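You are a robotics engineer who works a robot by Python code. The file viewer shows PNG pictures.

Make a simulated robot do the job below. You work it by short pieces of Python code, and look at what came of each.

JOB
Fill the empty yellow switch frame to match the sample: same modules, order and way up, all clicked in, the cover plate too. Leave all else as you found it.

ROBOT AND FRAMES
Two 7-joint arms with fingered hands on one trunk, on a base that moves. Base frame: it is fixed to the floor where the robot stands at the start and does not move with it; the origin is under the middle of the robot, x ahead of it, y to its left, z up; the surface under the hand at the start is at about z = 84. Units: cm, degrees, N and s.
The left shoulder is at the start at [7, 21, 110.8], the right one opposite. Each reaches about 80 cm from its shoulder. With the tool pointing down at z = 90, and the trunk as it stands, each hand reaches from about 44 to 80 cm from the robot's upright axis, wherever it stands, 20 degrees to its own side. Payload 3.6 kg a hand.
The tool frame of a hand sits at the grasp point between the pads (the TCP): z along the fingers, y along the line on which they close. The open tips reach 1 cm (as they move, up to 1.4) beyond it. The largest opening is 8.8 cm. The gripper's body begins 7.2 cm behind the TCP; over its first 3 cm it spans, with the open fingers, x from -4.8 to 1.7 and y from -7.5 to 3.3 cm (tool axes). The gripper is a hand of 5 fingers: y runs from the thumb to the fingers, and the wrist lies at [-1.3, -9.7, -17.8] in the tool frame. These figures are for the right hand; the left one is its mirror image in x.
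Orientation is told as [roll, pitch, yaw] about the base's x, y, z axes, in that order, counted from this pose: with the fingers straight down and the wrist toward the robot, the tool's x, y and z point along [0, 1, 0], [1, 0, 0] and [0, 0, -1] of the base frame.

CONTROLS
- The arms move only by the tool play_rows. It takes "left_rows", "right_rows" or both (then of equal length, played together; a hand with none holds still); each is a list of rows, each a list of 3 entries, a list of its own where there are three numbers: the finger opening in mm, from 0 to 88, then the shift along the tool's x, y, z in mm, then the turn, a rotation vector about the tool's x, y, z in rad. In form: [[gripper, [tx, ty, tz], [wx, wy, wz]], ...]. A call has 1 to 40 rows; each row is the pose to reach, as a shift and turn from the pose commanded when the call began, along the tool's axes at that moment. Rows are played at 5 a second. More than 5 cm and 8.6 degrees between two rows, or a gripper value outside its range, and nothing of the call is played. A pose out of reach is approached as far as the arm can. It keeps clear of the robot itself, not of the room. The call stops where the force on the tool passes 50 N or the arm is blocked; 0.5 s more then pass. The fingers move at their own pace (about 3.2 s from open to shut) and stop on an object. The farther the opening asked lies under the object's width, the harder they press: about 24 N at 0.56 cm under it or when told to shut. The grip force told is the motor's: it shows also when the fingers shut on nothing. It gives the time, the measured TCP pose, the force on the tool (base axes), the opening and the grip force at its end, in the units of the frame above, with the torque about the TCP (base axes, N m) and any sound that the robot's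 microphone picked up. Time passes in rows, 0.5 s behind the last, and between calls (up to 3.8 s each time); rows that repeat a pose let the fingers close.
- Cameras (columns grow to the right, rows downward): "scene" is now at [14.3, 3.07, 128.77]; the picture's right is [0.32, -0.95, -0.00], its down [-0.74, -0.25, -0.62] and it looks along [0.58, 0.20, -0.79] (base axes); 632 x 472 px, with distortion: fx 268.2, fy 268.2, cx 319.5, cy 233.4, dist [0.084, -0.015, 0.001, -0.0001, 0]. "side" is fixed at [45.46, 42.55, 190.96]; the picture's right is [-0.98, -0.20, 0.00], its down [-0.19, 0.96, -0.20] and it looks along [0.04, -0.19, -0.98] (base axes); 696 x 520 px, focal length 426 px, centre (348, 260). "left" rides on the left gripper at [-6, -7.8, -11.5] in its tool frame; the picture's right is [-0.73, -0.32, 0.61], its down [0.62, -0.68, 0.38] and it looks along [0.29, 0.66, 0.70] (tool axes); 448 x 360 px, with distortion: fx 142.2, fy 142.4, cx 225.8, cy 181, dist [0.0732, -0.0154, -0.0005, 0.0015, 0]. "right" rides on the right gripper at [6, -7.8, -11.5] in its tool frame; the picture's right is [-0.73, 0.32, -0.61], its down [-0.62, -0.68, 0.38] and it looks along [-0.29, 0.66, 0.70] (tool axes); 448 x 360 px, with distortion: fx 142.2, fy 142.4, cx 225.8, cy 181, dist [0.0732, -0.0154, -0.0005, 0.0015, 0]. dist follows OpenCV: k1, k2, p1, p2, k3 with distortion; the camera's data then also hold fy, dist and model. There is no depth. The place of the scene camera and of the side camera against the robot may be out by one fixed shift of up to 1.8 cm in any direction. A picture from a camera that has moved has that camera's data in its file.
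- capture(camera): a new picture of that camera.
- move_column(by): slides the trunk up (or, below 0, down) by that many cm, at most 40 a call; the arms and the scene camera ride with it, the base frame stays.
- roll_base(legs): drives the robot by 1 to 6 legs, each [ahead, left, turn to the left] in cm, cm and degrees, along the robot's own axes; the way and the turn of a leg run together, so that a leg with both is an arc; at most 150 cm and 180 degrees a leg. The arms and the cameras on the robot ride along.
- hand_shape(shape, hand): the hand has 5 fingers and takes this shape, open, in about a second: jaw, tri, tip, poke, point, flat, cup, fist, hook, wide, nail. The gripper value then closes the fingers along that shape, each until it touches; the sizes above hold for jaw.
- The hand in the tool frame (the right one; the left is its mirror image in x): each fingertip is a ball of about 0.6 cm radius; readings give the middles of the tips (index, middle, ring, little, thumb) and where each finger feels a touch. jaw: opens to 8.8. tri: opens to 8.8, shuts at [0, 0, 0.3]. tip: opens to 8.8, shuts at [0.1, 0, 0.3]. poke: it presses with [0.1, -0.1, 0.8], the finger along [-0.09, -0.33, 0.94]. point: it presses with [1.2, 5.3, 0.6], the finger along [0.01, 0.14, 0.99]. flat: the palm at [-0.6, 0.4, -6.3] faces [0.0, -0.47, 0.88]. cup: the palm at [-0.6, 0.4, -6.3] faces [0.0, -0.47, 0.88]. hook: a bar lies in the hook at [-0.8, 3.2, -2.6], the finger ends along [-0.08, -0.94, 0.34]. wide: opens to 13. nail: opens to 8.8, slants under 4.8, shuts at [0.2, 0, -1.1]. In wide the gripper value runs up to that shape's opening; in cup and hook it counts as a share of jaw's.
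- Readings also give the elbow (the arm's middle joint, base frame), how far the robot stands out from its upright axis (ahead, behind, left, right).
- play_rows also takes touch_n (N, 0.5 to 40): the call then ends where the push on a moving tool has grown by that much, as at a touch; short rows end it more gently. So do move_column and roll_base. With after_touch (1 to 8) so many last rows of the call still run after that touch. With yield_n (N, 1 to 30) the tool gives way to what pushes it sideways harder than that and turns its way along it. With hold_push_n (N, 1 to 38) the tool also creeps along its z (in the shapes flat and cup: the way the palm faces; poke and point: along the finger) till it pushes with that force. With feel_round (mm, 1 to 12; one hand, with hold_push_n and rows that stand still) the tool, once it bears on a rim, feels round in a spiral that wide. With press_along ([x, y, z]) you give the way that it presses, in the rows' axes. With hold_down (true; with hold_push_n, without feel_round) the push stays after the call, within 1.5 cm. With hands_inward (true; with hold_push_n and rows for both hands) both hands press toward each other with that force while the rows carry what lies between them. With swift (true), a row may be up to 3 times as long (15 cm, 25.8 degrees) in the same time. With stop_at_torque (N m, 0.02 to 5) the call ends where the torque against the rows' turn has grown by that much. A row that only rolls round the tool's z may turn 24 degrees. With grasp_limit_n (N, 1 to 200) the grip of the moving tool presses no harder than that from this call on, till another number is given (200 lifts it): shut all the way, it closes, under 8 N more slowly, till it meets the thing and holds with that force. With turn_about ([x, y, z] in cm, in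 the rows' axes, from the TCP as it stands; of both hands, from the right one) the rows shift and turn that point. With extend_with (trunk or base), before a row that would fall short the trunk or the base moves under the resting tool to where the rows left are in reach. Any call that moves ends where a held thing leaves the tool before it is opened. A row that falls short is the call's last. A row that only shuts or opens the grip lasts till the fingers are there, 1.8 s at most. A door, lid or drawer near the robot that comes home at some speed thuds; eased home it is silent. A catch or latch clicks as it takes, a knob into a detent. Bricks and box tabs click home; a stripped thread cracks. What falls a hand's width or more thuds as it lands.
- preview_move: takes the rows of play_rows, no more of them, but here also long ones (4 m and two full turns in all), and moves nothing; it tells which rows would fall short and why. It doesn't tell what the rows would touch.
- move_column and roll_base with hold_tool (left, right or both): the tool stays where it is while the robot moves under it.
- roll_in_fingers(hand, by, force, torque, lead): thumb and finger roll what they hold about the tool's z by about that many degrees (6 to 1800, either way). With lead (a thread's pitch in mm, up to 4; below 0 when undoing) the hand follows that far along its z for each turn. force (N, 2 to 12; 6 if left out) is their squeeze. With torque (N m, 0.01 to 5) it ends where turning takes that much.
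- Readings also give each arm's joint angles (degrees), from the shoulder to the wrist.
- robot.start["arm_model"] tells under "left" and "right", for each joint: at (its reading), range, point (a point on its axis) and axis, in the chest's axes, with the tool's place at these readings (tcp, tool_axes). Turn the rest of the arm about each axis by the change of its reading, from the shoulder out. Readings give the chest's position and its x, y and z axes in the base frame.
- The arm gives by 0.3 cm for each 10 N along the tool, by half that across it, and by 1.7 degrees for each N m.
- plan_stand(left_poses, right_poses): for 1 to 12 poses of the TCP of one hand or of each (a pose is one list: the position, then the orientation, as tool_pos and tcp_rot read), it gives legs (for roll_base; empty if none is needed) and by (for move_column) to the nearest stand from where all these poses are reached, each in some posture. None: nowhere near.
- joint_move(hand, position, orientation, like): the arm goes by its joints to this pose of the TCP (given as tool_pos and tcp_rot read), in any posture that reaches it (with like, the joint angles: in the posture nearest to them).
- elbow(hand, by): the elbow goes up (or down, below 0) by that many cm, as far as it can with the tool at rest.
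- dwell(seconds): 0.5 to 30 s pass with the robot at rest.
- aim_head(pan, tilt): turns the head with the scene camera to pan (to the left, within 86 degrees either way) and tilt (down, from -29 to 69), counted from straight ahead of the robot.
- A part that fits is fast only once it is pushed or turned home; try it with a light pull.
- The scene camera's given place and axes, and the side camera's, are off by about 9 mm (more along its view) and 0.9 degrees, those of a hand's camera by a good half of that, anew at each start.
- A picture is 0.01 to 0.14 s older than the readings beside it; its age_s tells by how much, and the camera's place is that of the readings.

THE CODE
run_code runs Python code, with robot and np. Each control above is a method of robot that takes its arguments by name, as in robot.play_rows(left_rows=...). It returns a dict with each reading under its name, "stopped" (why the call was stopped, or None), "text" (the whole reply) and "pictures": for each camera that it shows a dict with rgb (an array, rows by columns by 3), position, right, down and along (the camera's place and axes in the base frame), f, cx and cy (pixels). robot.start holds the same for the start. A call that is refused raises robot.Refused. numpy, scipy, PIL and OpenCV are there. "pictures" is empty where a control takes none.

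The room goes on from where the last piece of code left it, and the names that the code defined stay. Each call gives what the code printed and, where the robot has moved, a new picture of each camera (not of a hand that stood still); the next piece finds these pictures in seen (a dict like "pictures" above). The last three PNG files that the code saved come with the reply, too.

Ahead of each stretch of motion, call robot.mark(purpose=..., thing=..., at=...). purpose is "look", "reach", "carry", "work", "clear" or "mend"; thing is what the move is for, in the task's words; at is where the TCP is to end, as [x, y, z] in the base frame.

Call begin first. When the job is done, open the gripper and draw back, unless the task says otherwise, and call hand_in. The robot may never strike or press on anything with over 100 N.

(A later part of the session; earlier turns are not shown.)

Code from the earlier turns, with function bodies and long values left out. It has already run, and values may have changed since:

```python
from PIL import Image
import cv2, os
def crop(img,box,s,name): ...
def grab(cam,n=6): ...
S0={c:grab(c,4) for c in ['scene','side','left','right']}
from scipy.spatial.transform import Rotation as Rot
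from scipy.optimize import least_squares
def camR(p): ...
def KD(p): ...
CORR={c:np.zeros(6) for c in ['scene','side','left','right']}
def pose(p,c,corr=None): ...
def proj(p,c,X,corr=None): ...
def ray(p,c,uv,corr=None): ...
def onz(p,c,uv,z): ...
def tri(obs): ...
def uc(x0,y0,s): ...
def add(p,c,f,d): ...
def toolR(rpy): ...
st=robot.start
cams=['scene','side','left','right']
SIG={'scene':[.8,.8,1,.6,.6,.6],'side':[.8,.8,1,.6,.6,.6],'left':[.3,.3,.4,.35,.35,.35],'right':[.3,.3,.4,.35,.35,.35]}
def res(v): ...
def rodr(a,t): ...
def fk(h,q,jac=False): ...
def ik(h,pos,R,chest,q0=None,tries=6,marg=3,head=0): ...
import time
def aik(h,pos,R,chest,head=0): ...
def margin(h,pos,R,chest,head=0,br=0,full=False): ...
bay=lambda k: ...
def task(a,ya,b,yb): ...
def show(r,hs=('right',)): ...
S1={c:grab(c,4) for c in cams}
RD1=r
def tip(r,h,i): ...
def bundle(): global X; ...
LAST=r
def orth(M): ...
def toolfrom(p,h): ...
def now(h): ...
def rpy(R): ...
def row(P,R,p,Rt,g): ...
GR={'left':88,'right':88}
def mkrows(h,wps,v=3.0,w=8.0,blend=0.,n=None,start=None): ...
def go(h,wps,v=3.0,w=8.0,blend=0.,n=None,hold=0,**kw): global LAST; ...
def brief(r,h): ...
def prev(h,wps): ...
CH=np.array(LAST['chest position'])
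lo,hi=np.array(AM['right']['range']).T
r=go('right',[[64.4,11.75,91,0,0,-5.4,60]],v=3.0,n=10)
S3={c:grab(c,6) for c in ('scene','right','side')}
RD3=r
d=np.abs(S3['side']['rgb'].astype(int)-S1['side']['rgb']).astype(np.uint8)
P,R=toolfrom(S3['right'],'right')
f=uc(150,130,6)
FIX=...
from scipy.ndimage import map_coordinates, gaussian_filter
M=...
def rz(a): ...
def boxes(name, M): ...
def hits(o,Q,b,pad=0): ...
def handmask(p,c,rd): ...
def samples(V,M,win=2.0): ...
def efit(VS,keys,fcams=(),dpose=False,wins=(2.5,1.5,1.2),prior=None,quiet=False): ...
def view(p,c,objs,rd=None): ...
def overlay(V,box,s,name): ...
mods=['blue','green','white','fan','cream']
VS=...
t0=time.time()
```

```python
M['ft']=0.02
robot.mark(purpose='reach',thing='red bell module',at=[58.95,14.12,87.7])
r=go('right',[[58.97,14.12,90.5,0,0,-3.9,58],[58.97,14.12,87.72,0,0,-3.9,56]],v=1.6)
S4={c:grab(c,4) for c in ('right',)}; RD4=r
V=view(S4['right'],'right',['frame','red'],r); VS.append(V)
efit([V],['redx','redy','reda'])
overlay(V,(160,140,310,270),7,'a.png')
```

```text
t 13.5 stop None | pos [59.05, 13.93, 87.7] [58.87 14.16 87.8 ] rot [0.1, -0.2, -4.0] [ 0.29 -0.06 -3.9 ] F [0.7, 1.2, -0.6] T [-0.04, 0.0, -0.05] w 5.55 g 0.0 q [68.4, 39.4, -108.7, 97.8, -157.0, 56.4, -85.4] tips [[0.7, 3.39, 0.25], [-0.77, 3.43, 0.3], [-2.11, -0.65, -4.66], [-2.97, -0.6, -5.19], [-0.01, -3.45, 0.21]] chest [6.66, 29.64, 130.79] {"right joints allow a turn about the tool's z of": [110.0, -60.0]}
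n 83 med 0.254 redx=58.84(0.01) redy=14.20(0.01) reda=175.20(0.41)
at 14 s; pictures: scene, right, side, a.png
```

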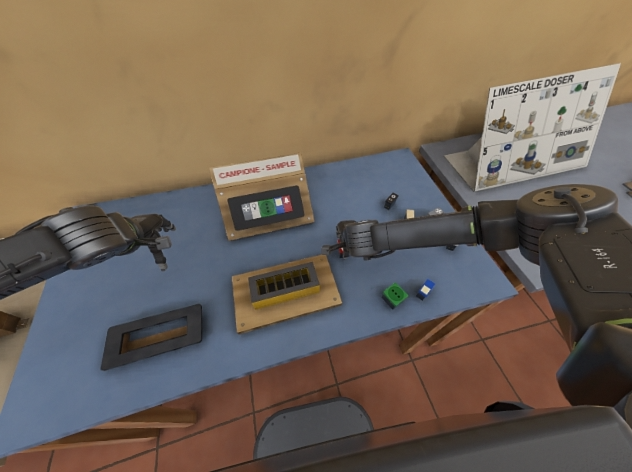

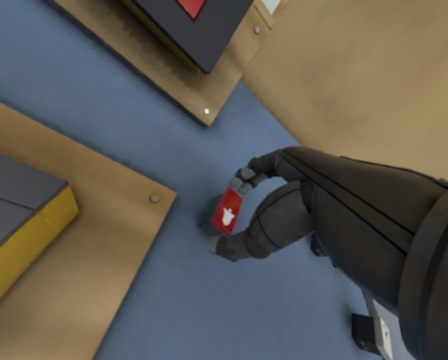

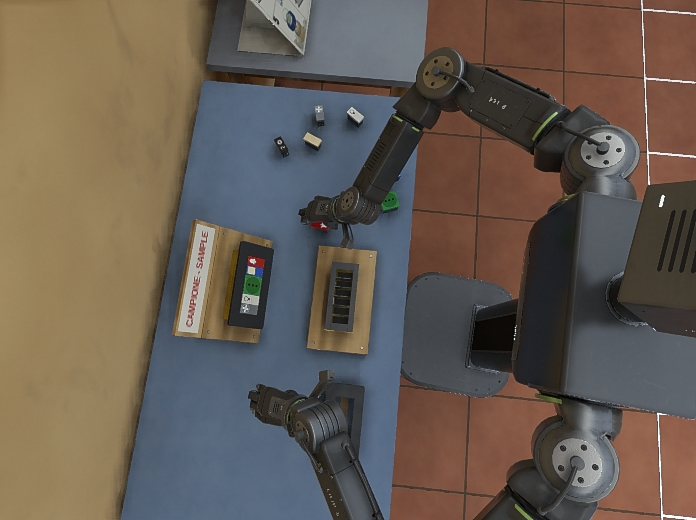

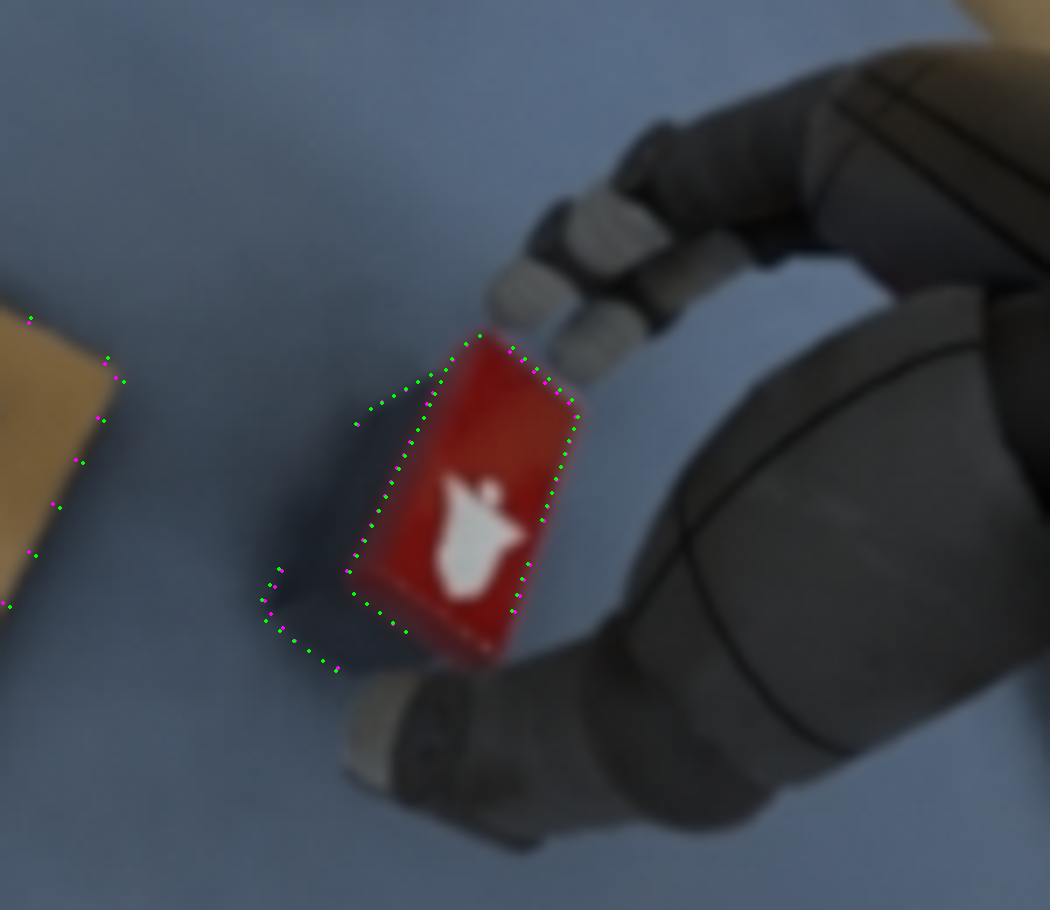

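```python
import inspect
def play(h,rows,**kw):
    global LAST
    r=robot.play_rows(**{h+'_rows':rows},**kw); GR[h]=rows[-1][0]; LAST=r; brief(r,h); return r
def now(h):
    P,R=toolfrom(robot.capture(camera=h)['pictures'][h],h)
    return (P+LAST[h+'_tool_pos'])/2, orth(R+toolR(LAST[h+'_tcp_rot']))
Z3=[0,0,0]
r=play('right',[[30,Z3,Z3]]*2,grasp_limit_n=16)
p=grab('right'); crop(p['rgb'],(160,140,310,270),7,'a.png')
```

```text
t 15.0 stop None | pos [58.94, 13.84, 87.76] [58.91 13.98 87.75] rot [0.1, -0.2, -4.0] [ 0.2  -0.12 -3.95] F [-0.1, -0.4, -0.4] T [0.0, 0.04, -0.02] w 3.68 g 16.5 q [68.4, 39.4, -108.7, 97.7, -157.0, 56.3, -85.4] tips [[0.73, 2.65, 0.29], [-0.69, 2.58, 0.32], [-2.11, -0.61, -5.16], [-2.96, -0.72, -5.74], [0.04, -2.57, 0.36]] chest [6.67, 29.64, 130.79] {'left_mean force': [0.04, -0.1, 0.22], 'right_mean force': [-0.12, -0.12, 0.06], 'right_touch': [[0.78, 2.29, 0.31], [-0.7, 2.18, 0.27], None, None, [0.06, -2.26, 0.28]], "right joints allow a turn about the tool's z of": [110.0, -60.0]}
at 15 s; pictures: scene, right, side, a.png
```

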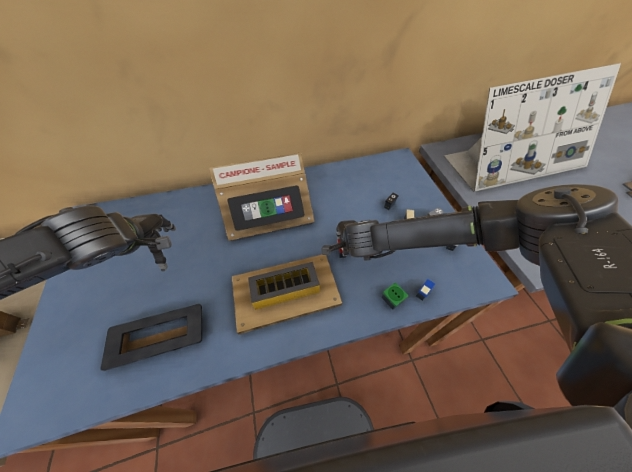

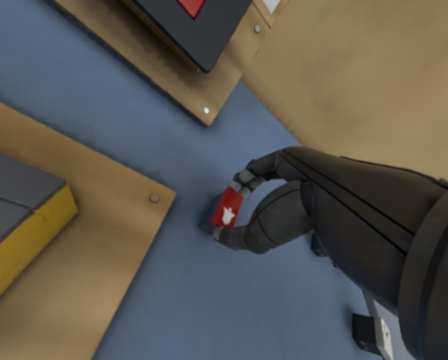

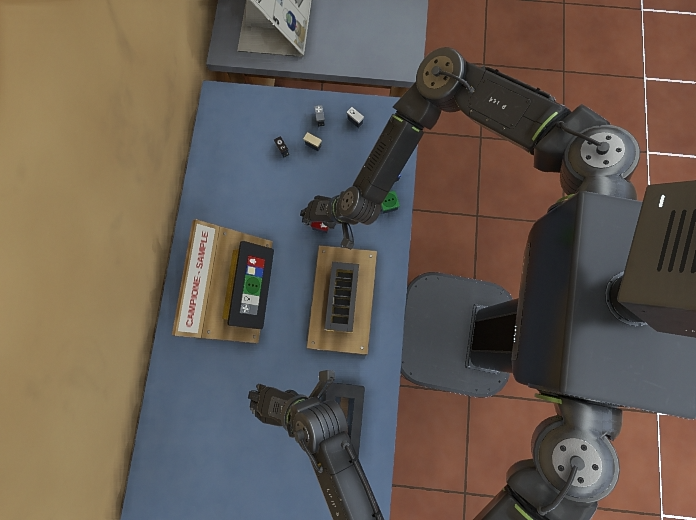

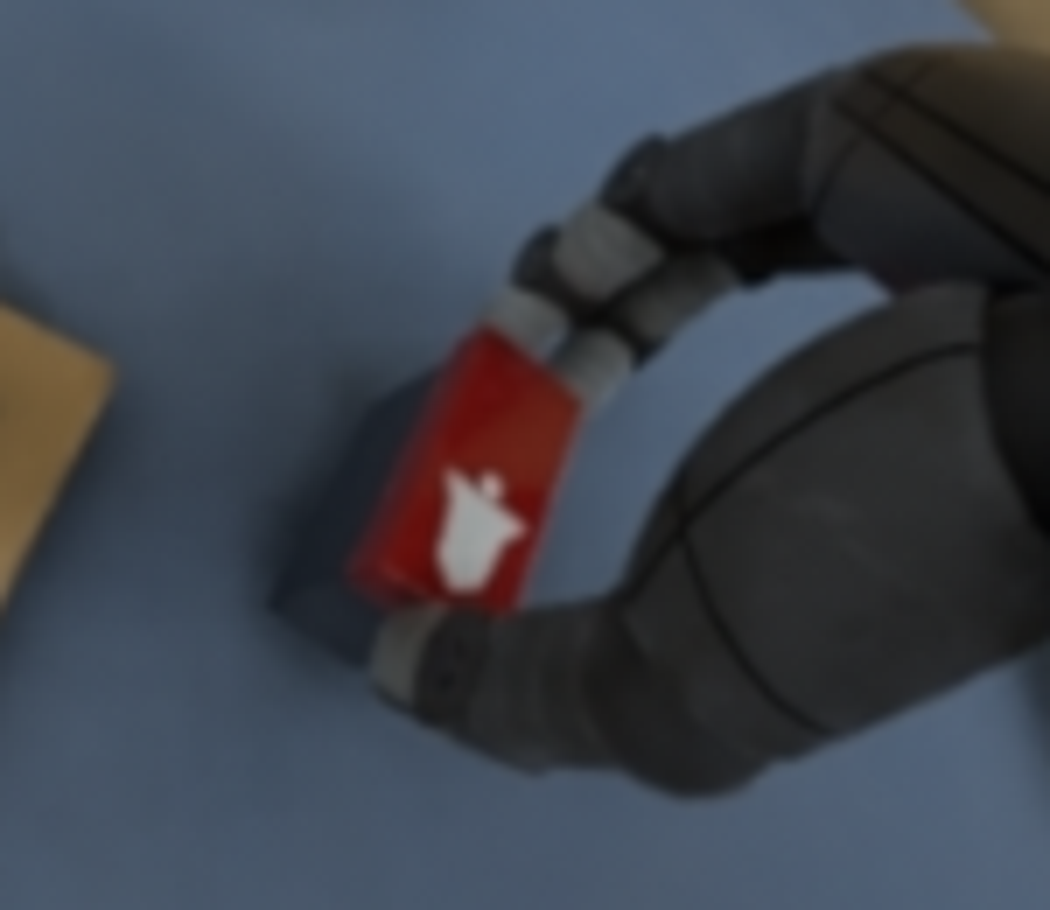

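```python
PITCH=2.2
def bay(k): return np.array([M['fx'],M['fy']])+(3.5-k)*PITCH*rz(M['fa'])[:2,1]
def mg(x):
    o=aik('right',x[:3],toolR(x[3:6]),CH)
    if o is None: return -99
    Q=o[0]; m=np.minimum(Q-lo,hi-Q).min(1); m[Q[:,2]>-30]=-99; return m.max()
for yaw in (-60,-90,-120,-150):
    print(yaw); print(np.array([[mg([x,y,95.5,0,0,yaw]) for y in (-5,0,5,10,15,20,25)] for x in (43,47,51,55,59)]).round())
b=bay(6); print(b)
W=[[58.9,14,90,0,0,-6,30],[55,16,95.6,0,0,-60,30],[49,19,95.6,0,0,-120,30],[b[0],b[1],95.0,0,0,M['fa']-180,30]]
rows=mkrows('right',W,blend=3); print(len(rows),robot.preview_move(right_rows=rows)['text'])
```

```text
-60
[[-2. -2. -2.  1.  3.  5.  8.]
 [ 2.  1.  1.  2.  5.  6.  7.]
 [ 6.  4.  4.  5.  5.  6.  7.]
 [ 8.  7.  7.  6.  7.  7.  7.]
 [11. 10.  8.  8.  9.  7.  8.]]
-90
[[-3. -2.  0.  4.  4.  6.  8.]
 [ 1.  1.  1.  4.  4.  6.  6.]
 [ 2.  3.  2.  4.  4.  5.  5.]
 [ 4.  4.  4.  4.  4.  3.  3.]
 [ 6.  4.  5.  4.  4.  2.  0.]]
-120
[[-1.  0.  3.  4.  6.  6.  7.]
 [ 0.  1.  2.  4.  4.  5.  4.]
 [ 0.  2.  3.  2.  4.  2.  1.]
 [ 1.  1.  1.  2.  1. -1. -3.]
 [ 2.  1. -1. -0. -2. -5. -9.]]
-150
[[  1.   3.   5.   6.   7.   8.   8.]
 [  0.   2.   4.   5.   5.   5.   4.]
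 [ -0.   1.   2.   2.   2.   2.   0.]
 [ -2.  -1.  -1.  -2.  -2.  -4.  -7.]
 [ -6.  -6.  -5.  -7.  -8. -13. -99.]]
[50.31 25.68]
25 every row is in reach
right fingertips at the last pose, as now bent (base frame): [[47.7, 24.7, 94.6], [47.6, 26.1, 94.6], [50.6, 27.8, 100.1], [50.6, 28.7, 100.6], [52.7, 25.9, 94.6]]
at 15 s; pictures: scene, side
```

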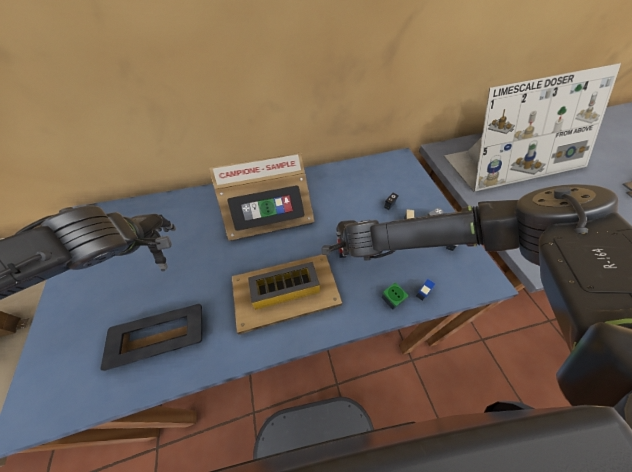

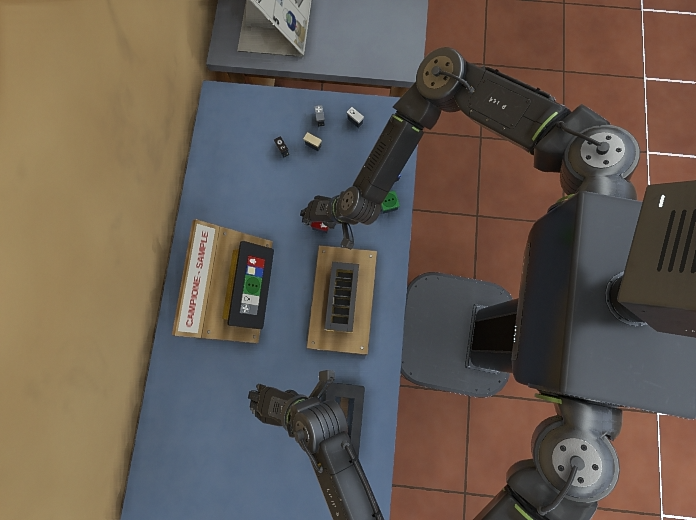

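```python
robot.mark(purpose='carry',thing='red bell module',at=[b[0],b[1],91.6])
r=play('right',rows)
S5={c:grab(c,6) for c in cams}; RD5=r
crop(S5['right']['rgb'],(130,130,310,280),6,'a.png')
crop(S5['scene']['rgb'],(230,230,350,330),9,'b.png')
```

```text
t 20.4 stop None | pos [50.29, 25.59, 94.93] [50.38 25.68 94.98] rot [0.1, -0.4, -174.5] [   0.12   -0.37 -174.5 ] F [0.1, -1.0, 0.4] T [0.03, -0.02, 0.01] w 3.67 g 15.8 q [93.1, 1.0, -135.6, 66.8, -36.6, 78.3, 37.3] tips [[0.73, 2.65, 0.29], [-0.9, 2.59, 0.29], [-2.16, -0.44, -5.51], [-3.12, -0.41, -5.9], [0.1, -2.53, 0.19]] chest [6.83, 29.7, 130.89] {'right_touch': [[0.65, 2.21, 0.28], [-0.8, 2.14, 0.25], None, None, [0.01, -2.16, 0.25]], "right joints allow a turn about the tool's z of": [100.0, -250.0]}
at 20 s; pictures: scene, right, side, a.png, b.png
```

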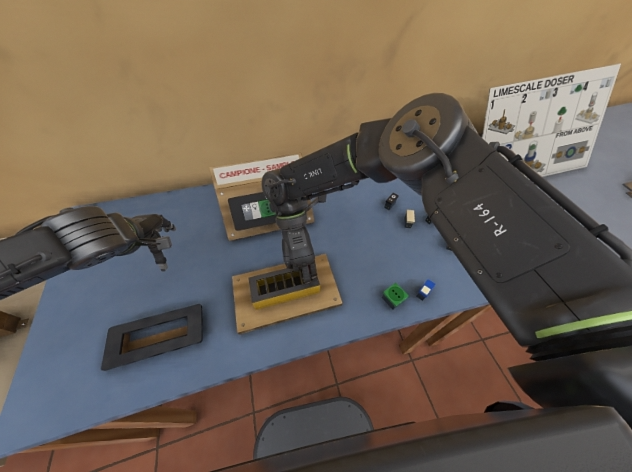

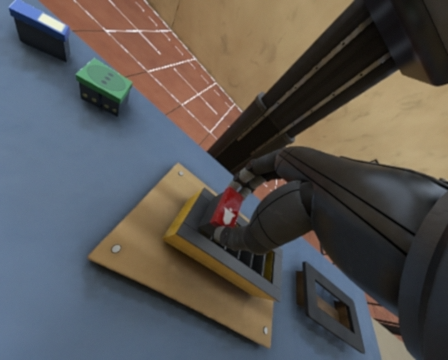

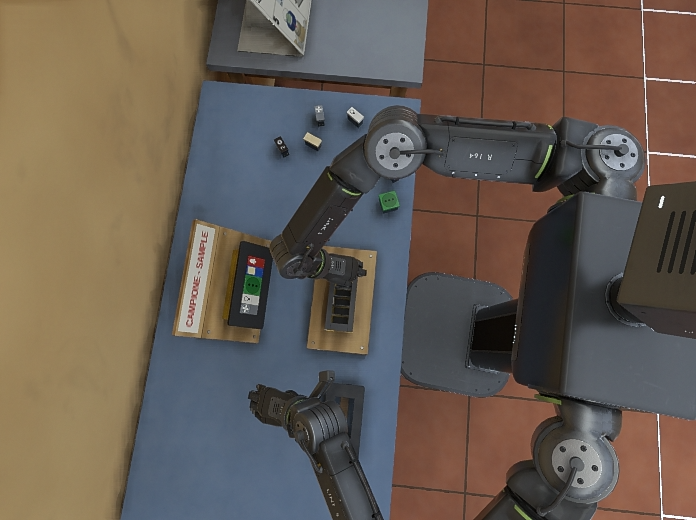

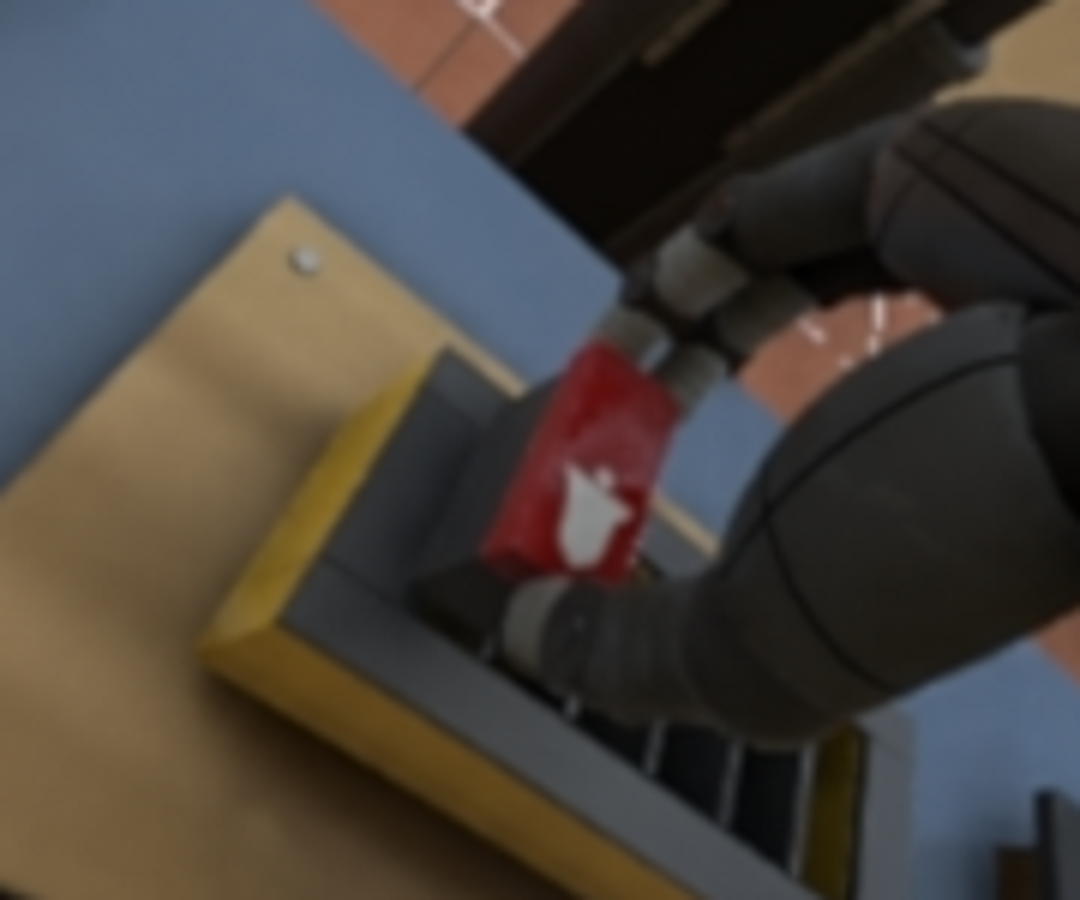

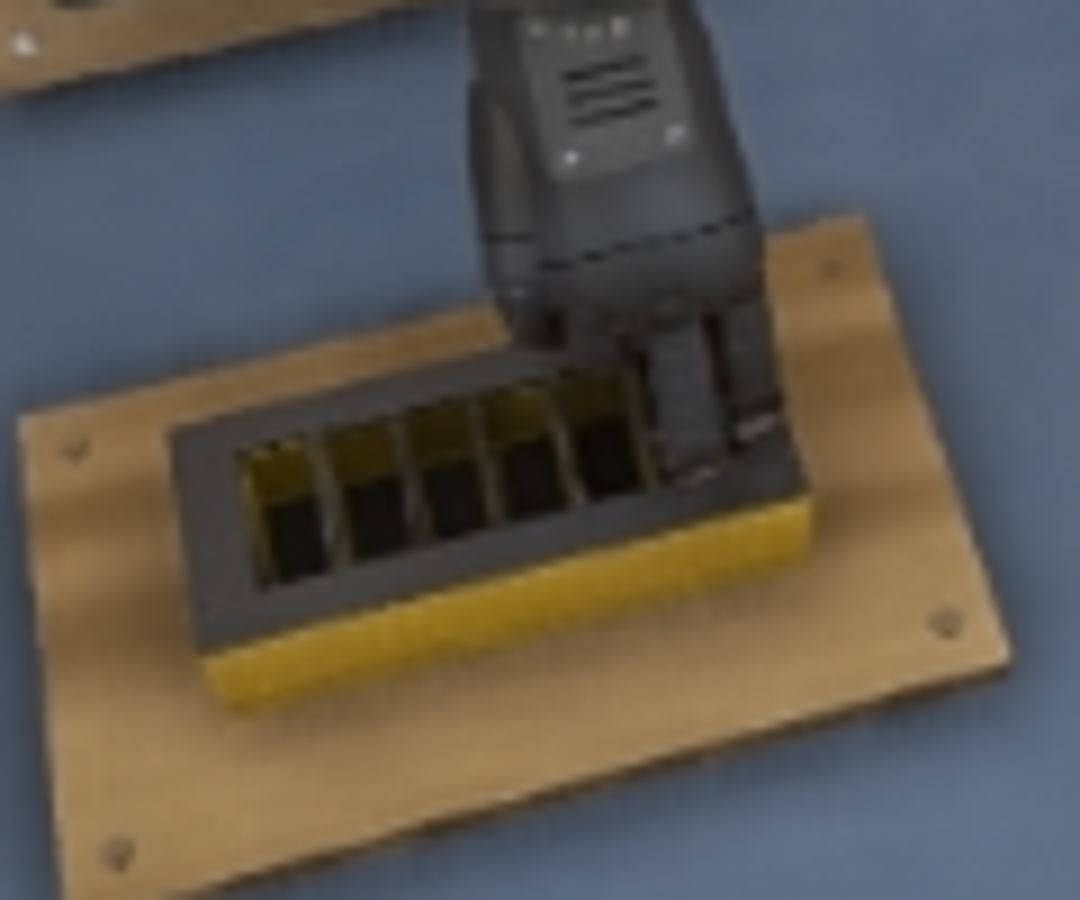

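```python
PG=p
DS=[.07,.07,.07,.12,.12,.12]
def efit(VS,keys,fcams=(),dpose=False,wins=(2.5,1.5,1.2),prior=None,quiet=False):
    for win in wins:
        SM=[samples(V,M,win) for V in VS]; M0=dict(M); nk=len(keys); nc=6*len(fcams)
        def res(v):
            m=dict(M0); m.update(zip(keys,v[:nk])); corr=dict(CORR); corr.update({c:v[nk+6*i:nk+6*i+6] for i,c in enumerate(fcams)}); r=[]; B={}
            for vi,(V,S) in enumerate(zip(VS,SM)):
                d=v[nk+nc+6*vi:nk+nc+6*vi+6] if dpose else V.get('d',0)
                if S:
                    Q=[]
                    for n,i,U,uv,nn in S:
                        if n not in B: B[n]=boxes(n,m)
                        cc,R,h,_=B[n][i]; Q.append(cc+(U*h)@R.T)
                    r.append(((proj(V['p'],V['c'],np.vstack(Q),{V['c']:corr[V['c']]+d})-np.vstack([s[3] for s in S]))*np.vstack([s[4] for s in S])).sum(1)/.4)
            e=np.concatenate(r); r=[np.sign(e)*np.sqrt(np.log1p(e*e))]; res.n=len(e); res.e=e*.4
            if dpose: r.append((v[nk+nc:].reshape(-1,6)/DS*np.array([[10 if V['c']=='side' else 1] for V in VS])).ravel())
            r+=[corr[c]/SIG[c] for c in fcams]
            r+=[(proj(p,c,P,corr)[0]-uv)/1. for P,p,c,uv in FIX if c in fcams]
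            r.append([(m[k]-(prior[k][0] if prior and k in prior else M0[k]))/(prior[k][1] if prior and k in prior else (10 if k[-1] in 'arp' else 1)) for k in keys])
            return np.concatenate(r)
        v0=np.r_[[M[k] for k in keys],np.ravel([CORR[c] for c in fcams]),np.ravel([V.get('d',np.zeros(6)) for V in VS]) if dpose else []]
        s=least_squares(res,v0,max_nfev=15); res(s.x)
        M.update(zip(keys,s.x[:nk]))
        for i,c in enumerate(fcams): CORR[c]=s.x[nk+6*i:nk+6*i+6]
        if dpose:
            for vi,V in enumerate(VS): V['d']=s.x[nk+nc+6*vi:nk+nc+6*vi+6]
    sd=np.sqrt(np.diag(np.linalg.inv(s.jac.T@s.jac)))
    print('n',res.n,'med',round(np.median(np.abs(res.e)),3),' '.join(f'{k}={M[k]:.2f}({e:.2f})' for k,e in zip(keys,sd)))
    for i,c in enumerate(fcams): print(c,CORR[c],sd[nk+6*i:nk+6*i+6])
    if dpose and not quiet:
        for V in VS: print(V['c'],V['d'])
def vtool(V):
    # tool pose as registered by the picture
    h=V['c']; o1,R1=pose(V['p'],h,{h:CORR[h]+V.get('d',0)}); o0,R0_=pose(V['p'],h); P,R=toolfrom(V['p'],h); D=R1@R0_.T
    return o1+D@(P-o0),D@R
def getm(n): return np.array([M[n+'x'],M[n+'y'],M.get(n+'z',M['mz'])]),boxes(n,M)[0][1]
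def setm(n,P,R):
    e=Rot.from_matrix(R).as_euler('xyz',degrees=True); M.update({n+k:v for k,v in zip('xyzrpa',np.r_[P,e])})
def transfer(n1,V1,n2,V2):
    P1,R1=vtool(V1);P2,R2=vtool(V2);P,R=getm(n1); print('in hand',R1.T@(P-P1)); setm(n2,P2+R2@R1.T@(P-P1),R2@R1.T@R)
M.update(redx=58.93,redy=14.02,redgx=58.95,redgy=14.02,redga=176)
Vg=view(PG,'right',['frame','redg'],RD5); Vh=view(S5['right'],'right',['frame','redh','green','blue','plate'],RD5)
transfer('redg',Vg,'redh',Vh)
VS+=[Vg,Vh]
keys=[k for k in M if k not in('ft','redhz','redhr','redhp')]
efit(VS,keys,cams,True)
transfer('redg',Vg,'redh',Vh); print({k:round(M['redh'+k],2) for k in 'xyzrpa'},bay(6),M['fa'],vtool(Vh)[0],rpy(vtool(Vh)[1]))
overlay(Vh,(80,150,300,355),5,'a.png')
efit([Vh],['redhx','redhy','redha'])
```

```text
in hand [-0.09  0.08 -0.19]
n 3106 med 0.128 fx=49.84(0.05) fy=31.35(0.05) fa=5.34(0.11) fz=90.62(0.06) fhx=3.31(0.01) fhy=8.20(0.02) ohx=2.01(0.01) ohy=6.46(0.02) bz=85.71(0.06) bhx=7.48(0.01) bhy=12.96(0.02) mz=87.95(0.06) mhx=2.14(0.01) mhy=1.00(0.01) ghy=2.07(0.01) ct=0.94(0.02) mH=3.72(0.02) dhx=1.98(0.01) dhy=0.92(0.01) redx=58.95(0.04) redy=14.22(0.04) reda=175.73(0.28) bluex=43.29(0.06) bluey=-3.78(0.06) bluea=128.15(0.53) greenx=42.97(0.05) greeny=4.48(0.05) greena=206.29(0.35) whitex=56.12(0.08) whitey=-17.51(0.07) whitea=-31.30(0.59) fanx=65.64(0.08) fany=-16.13(0.07) fana=-70.78(0.78) creamx=65.86(0.07) creamy=-8.24(0.06) creama=-18.95(0.48) red0x=64.35(0.05) red0y=12.02(0.04) red0a=174.70(0.47) px=44.07(0.10) py=60.95(0.09) pa=5.25(0.12) pz=87.08(0.07) phx=4.49(0.01) phy=9.71(0.02) pt=0.68(0.02) whx=2.25(0.01) why=6.66(0.02) redgx=59.07(0.05) redgy=14.24(0.04) redga=175.33(0.47) redhx=50.31(0.06) redhy=25.46(0.05) redha=4.87(0.54)
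scene [-0.   -1.82 -2.45 -0.05  0.49  0.09] [0.11 0.08 0.11 0.09 0.1  0.11]
side [-0.1  -0.5  -0.9  -0.12 -0.26  0.34] [0.25 0.2  0.18 0.1  0.13 0.11]
left [-0.39  0.   -0.54 -0.3   0.13  0.14] [0.08 0.07 0.08 0.13 0.13 0.12]
right [-0.44 -0.01  0.59 -0.05 -0.34  0.07] [0.04 0.04 0.05 0.1  0.08 0.1 ]
scene [ 0.   -0.04  0.05  0.03  0.   -0.02]
scene [-0.04  0.04 -0.05 -0.03 -0.01 -0.04]
scene [ 0.    0.   -0.   -0.04 -0.04  0.01]
side [-0.  0.  0. -0. -0.  0.]
side [ 0. -0. -0.  0.  0. -0.]
left [ 0.04  0.08  0.05 -0.09 -0.03  0.  ]
left [-0.06 -0.08 -0.06  0.06  0.05  0.01]
right [ 0.04  0.06 -0.    0.03 -0.01  0.  ]
right [-0.04  0.02  0.05  0.02 -0.1   0.07]
right [-0.06 -0.03  0.    0.01 -0.01 -0.02]
right [ 0.06 -0.06 -0.05 -0.1   0.07 -0.  ]
right [ 0.05 -0.05 -0.04 -0.04  0.02 -0.03]
right [-0.1  -0.04  0.07  0.17 -0.04 -0.03]
in hand [ 0.14  0.16 -0.12]
{'x': np.float64(50.25), 'y': np.float64(25.5), 'z': np.float64(95.06), 'r': np.float64(0.04), 'p': np.float64(0.42), 'a': np.float64(4.88)} [50.35 25.87] 5.3410131924825075 [50.4  25.66 94.94] [   0.21   -0.44 -174.36]
n 311 med 0.187 redhx=50.22(0.02) redhy=25.53(0.01) redha=5.06(0.51)
at 20 s; pictures: a.png
```

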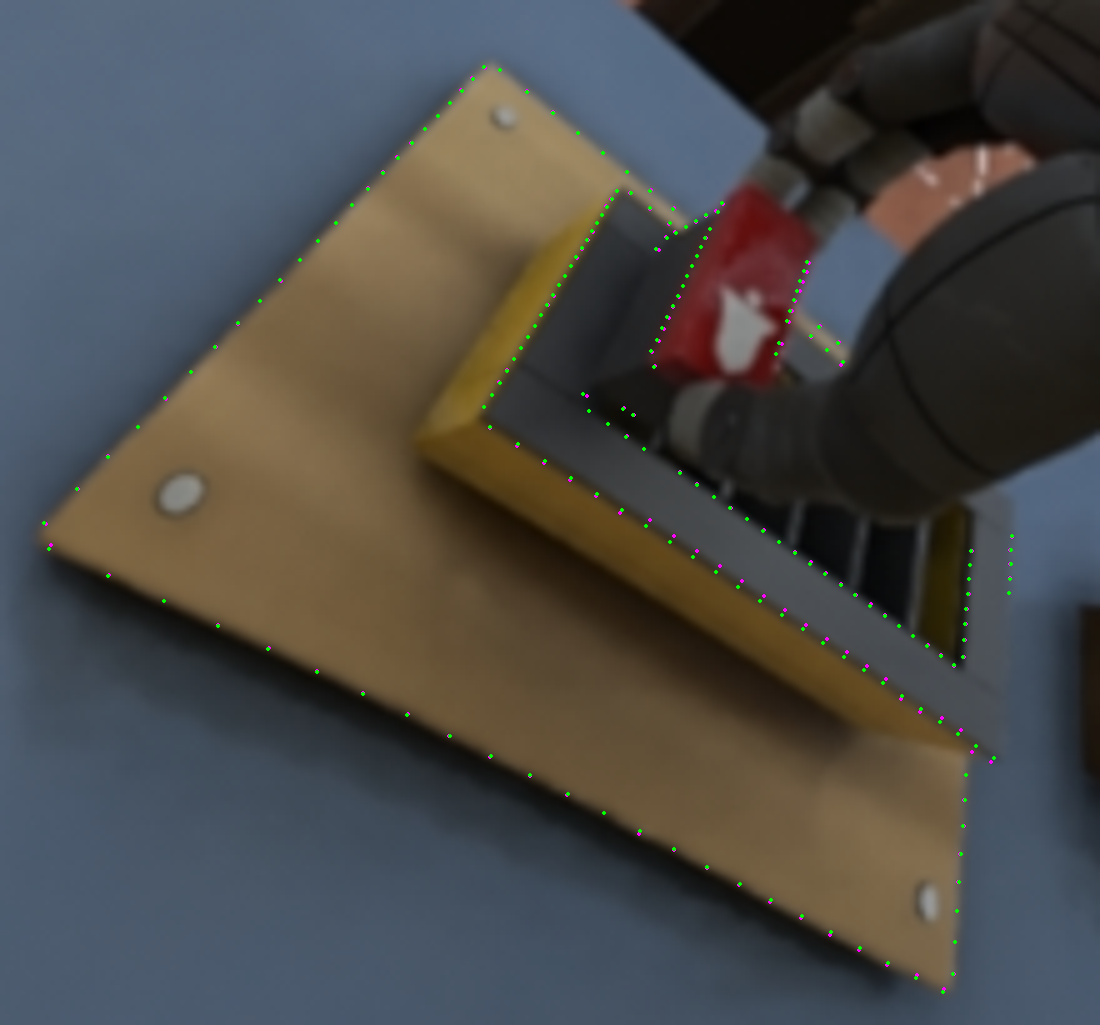

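```python
def setimg(V,g): V['img']=gaussian_filter(255*(V['p']['rgb']/255.)**g*(1.7 if g>1 else 1),(.5,.5,0))
import copy
Mb=dict(M);Cb=copy.deepcopy(CORR)
for V in VS: setimg(V,2.2)
efit(VS,keys,cams,True,quiet=True)
transfer('redg',Vg,'redh',Vh); print({k:round(M['redh'+k],2) for k in 'xyzrpa'},bay(6),M['fa'],vtool(Vh)[0],rpy(vtool(Vh)[1]))
def enh(img,g=.6,hi=140): return (255*np.clip(img/hi,0,1)**g).astype(np.uint8)
crop(enh(S5['right']['rgb'],.8,110),(160,175,290,305),8,'a.png')
def wire(V,box,s,name,objs,hi=130):
    from PIL import ImageDraw
    im=Image.fromarray(enh(V['p']['rgb'],.8,hi)).crop(box); im=im.resize((int(im.width*s),int(im.height*s)),Image.BICUBIC); D=ImageDraw.Draw(im)
    pr=lambda Q:(proj(V['p'],V['c'],Q,{V['c']:CORR[V['c']]+V.get('d',0)})+.5-np.array(box[:2]))*s-.5
    def dots(Q,col):
        for a in pr(Q): D.ellipse([a[0]-2,a[1]-2,a[0]+2,a[1]+2],fill=col)
    for n in objs:
        for cc,R,h,kind in boxes(n,M):
            if kind!='occ': dots(cc+(np.array([[i,j,k] for i in(-1,1) for j in(-1,1) for k in(-1,1)])*h)@R.T,(0,255,0) if n=='frame' else (0,255,255))
    dots(np.array([np.r_[bay(k+.5)+t*M['ohx']*rz(M['fa'])[:2,0],M['fz']] for k in range(1,6) for t in(-1,0,.5,1)]),(255,0,255))
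    im.save(name)
wire(Vh,(160,175,290,305),8,'b.png',['frame','redh'])
```

```text
n 3264 med 0.146 fx=49.83(0.05) fy=31.37(0.05) fa=5.30(0.11) fz=90.57(0.08) fhx=3.35(0.01) fhy=8.23(0.02) ohx=2.04(0.01) ohy=6.51(0.02) bz=85.66(0.08) bhx=7.47(0.01) bhy=12.96(0.02) mz=87.77(0.08) mhx=2.24(0.01) mhy=1.11(0.01) ghy=2.21(0.01) ct=-0.16(0.02) mH=3.55(0.02) dhx=2.05(0.01) dhy=0.96(0.01) redx=59.00(0.04) redy=14.19(0.04) reda=175.98(0.27) bluex=43.24(0.06) bluey=-3.83(0.06) bluea=128.37(0.48) greenx=42.92(0.05) greeny=4.49(0.05) greena=206.33(0.29) whitex=56.06(0.08) whitey=-17.52(0.07) whitea=-31.19(0.44) fanx=65.54(0.08) fany=-16.14(0.07) fana=-70.02(0.67) creamx=65.81(0.07) creamy=-8.28(0.06) creama=-19.12(0.40) red0x=64.37(0.05) red0y=11.99(0.04) red0a=174.71(0.41) px=44.08(0.10) py=61.03(0.09) pa=5.24(0.13) pz=87.06(0.09) phx=4.51(0.01) phy=9.72(0.03) pt=0.75(0.03) whx=2.26(0.01) why=6.73(0.03) redgx=59.03(0.06) redgy=14.24(0.04) redga=175.44(0.55) redhx=50.99(0.11) redhy=25.27(0.05) redha=5.91(0.67)
scene [-0.   -1.78 -2.5  -0.04  0.48  0.15] [0.11 0.08 0.11 0.08 0.1  0.11]
side [-0.35 -0.48 -1.05 -0.11 -0.11  0.38] [0.24 0.2  0.17 0.1  0.13 0.11]
left [-0.4   0.01 -0.49 -0.35  0.2   0.15] [0.09 0.07 0.09 0.13 0.13 0.11]
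right [-0.39 -0.05  0.62 -0.19 -0.51  0.06] [0.05 0.04 0.07 0.1  0.08 0.1 ]
in hand [ 0.12  0.15 -0.01]
{'x': np.float64(50.26), 'y': np.float64(25.52), 'z': np.float64(94.98), 'r': np.float64(0.07), 'p': np.float64(0.37), 'a': np.float64(5.02)} [50.34 25.89] 5.301844243979816 [50.4  25.65 94.97] [   0.21   -0.39 -174.32]
at 20 s; pictures: a.png, b.png
```

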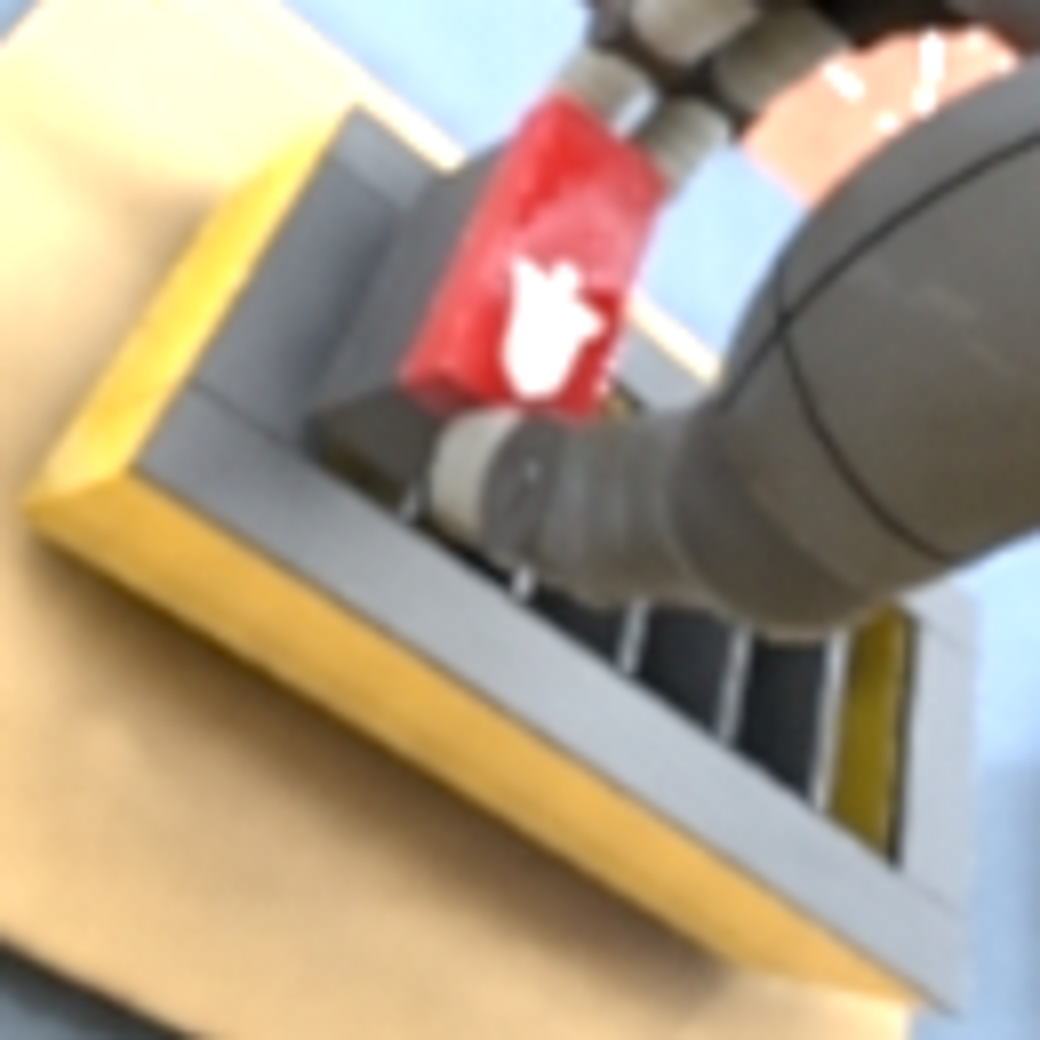

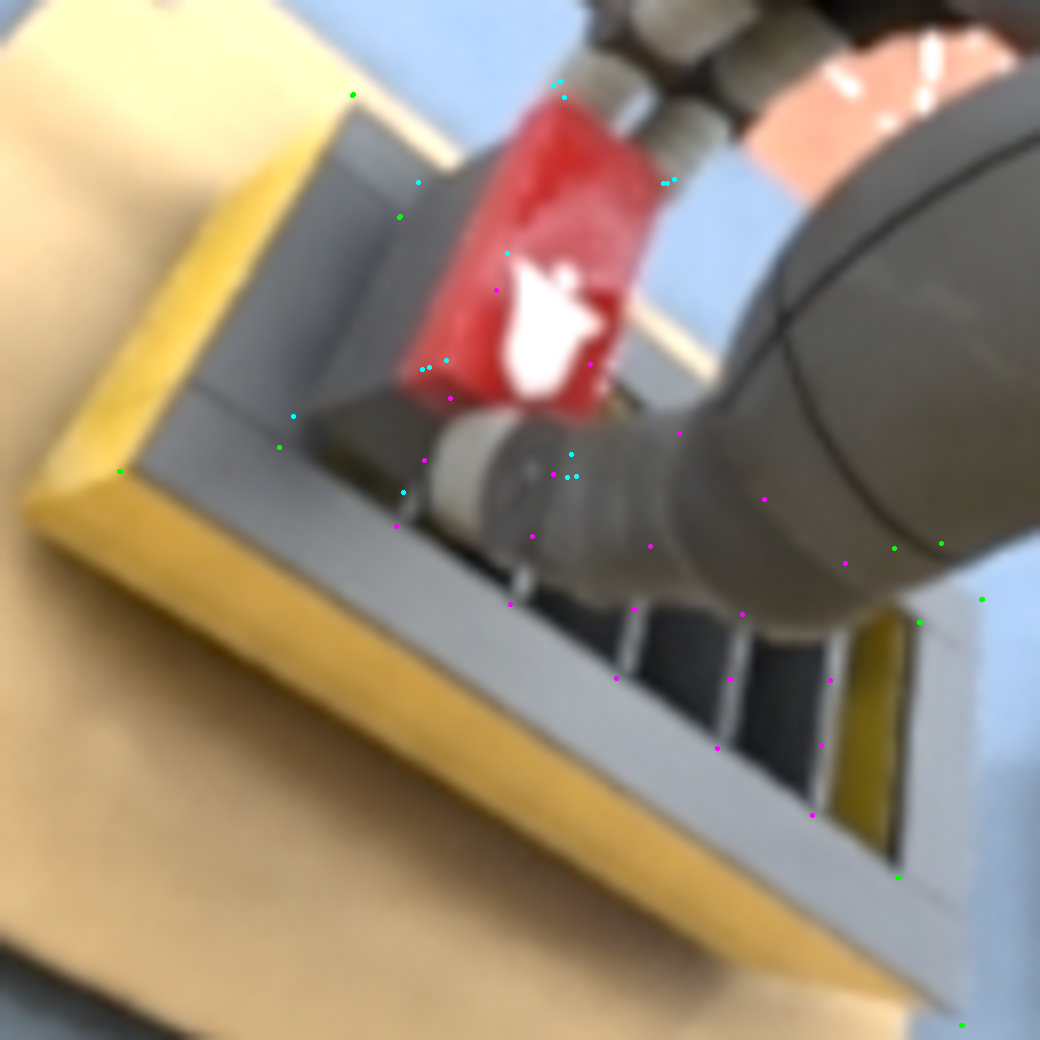

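```python
M.update(Mb); CORR.update(copy.deepcopy(Cb))
for V in VS: setimg(V,1)
efit(VS,keys,cams,True,quiet=True)
transfer('redg',Vg,'redh',Vh); print({k:round(M['redh'+k],2) for k in 'xyzrpa'},bay(6),M['fa'],vtool(Vh)[0],rpy(vtool(Vh)[1]))
wire(Vh,(160,175,290,305),8,'a.png',['frame','redh'])
wire(Vg,(160,175,290,305),8,'b.png',['frame','redg'])
def vz(V,uv,z):
    o,d=ray(V['p'],V['c'],uv,{V['c']:CORR[V['c']]+V.get('d',0)}); return o+d*((z-o[2])/d[:,2])[:,None]
def inframe(Q): return (np.atleast_2d(Q)-[M['fx'],M['fy'],M['fz']])@rz(M['fa'])
f=uc(160,175,8)
print(inframe(vz(Vh,[f(*x) for x in [(131,465),(357,105),(961,1017),(978,600),(287,445),(899,872),(919,620),(402,525),(517,602),(623,677),(724,746),(817,812)]],M['fz'])))
```

```text
n 3128 med 0.119 fx=49.83(0.05) fy=31.35(0.05) fa=5.38(0.11) fz=90.55(0.06) fhx=3.31(0.01) fhy=8.20(0.02) ohx=2.01(0.01) ohy=6.46(0.02) bz=85.62(0.06) bhx=7.49(0.01) bhy=12.98(0.02) mz=87.88(0.06) mhx=2.15(0.01) mhy=1.01(0.01) ghy=2.09(0.01) ct=0.93(0.02) mH=3.72(0.02) dhx=1.98(0.01) dhy=0.92(0.01) redx=58.96(0.04) redy=14.21(0.04) reda=175.64(0.28) bluex=43.26(0.06) bluey=-3.78(0.06) bluea=128.26(0.53) greenx=42.96(0.05) greeny=4.47(0.05) greena=206.10(0.35) whitex=56.11(0.08) whitey=-17.52(0.07) whitea=-31.19(0.58) fanx=65.64(0.08) fany=-16.14(0.07) fana=-70.69(0.77) creamx=65.87(0.07) creamy=-8.26(0.06) creama=-18.97(0.48) red0x=64.35(0.05) red0y=12.01(0.04) red0a=174.56(0.47) px=44.03(0.10) py=60.96(0.09) pa=5.29(0.12) pz=87.00(0.07) phx=4.50(0.01) phy=9.72(0.02) pt=0.68(0.02) whx=2.25(0.01) why=6.66(0.02) redgx=59.08(0.05) redgy=14.23(0.04) redga=175.41(0.47) redhx=50.27(0.06) redhy=25.49(0.05) redha=5.03(0.54)
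scene [ 0.02 -1.73 -2.43  0.01  0.47  0.07] [0.11 0.08 0.11 0.09 0.1  0.11]
side [ 0.   -0.52 -0.89 -0.14 -0.3   0.32] [0.25 0.2  0.18 0.1  0.13 0.11]
left [-0.35  0.04 -0.52 -0.32  0.11  0.1 ] [0.08 0.07 0.08 0.13 0.13 0.12]
right [-0.48  0.03  0.62  0.01 -0.32  0.06] [0.04 0.04 0.05 0.1  0.08 0.1 ]
in hand [ 0.14  0.17 -0.06]
{'x': np.float64(50.26), 'y': np.float64(25.49), 'z': np.float64(95.0), 'r': np.float64(0.02), 'p': np.float64(0.44), 'a': np.float64(5.02)} [50.34 25.87] 5.384013715888215 [50.42 25.64 94.93] [   0.23   -0.46 -174.3 ]
[[ 3.25 -8.17  0.  ]
 [-3.2  -8.08  0.  ]
 [ 3.28  8.12  0.  ]
 [-3.25  8.09  0.  ]
 [ 1.99 -6.45  0.  ]
 [ 2.    6.45  0.  ]
 [-2.03  6.45  0.  ]
 [ 2.01 -4.35  0.  ]
 [ 1.98 -2.13  0.  ]
 [ 2.    0.08  0.  ]
 [ 1.97  2.29  0.  ]
 [ 1.98  4.45  0.  ]]
at 20 s; pictures: a.png, b.png
```

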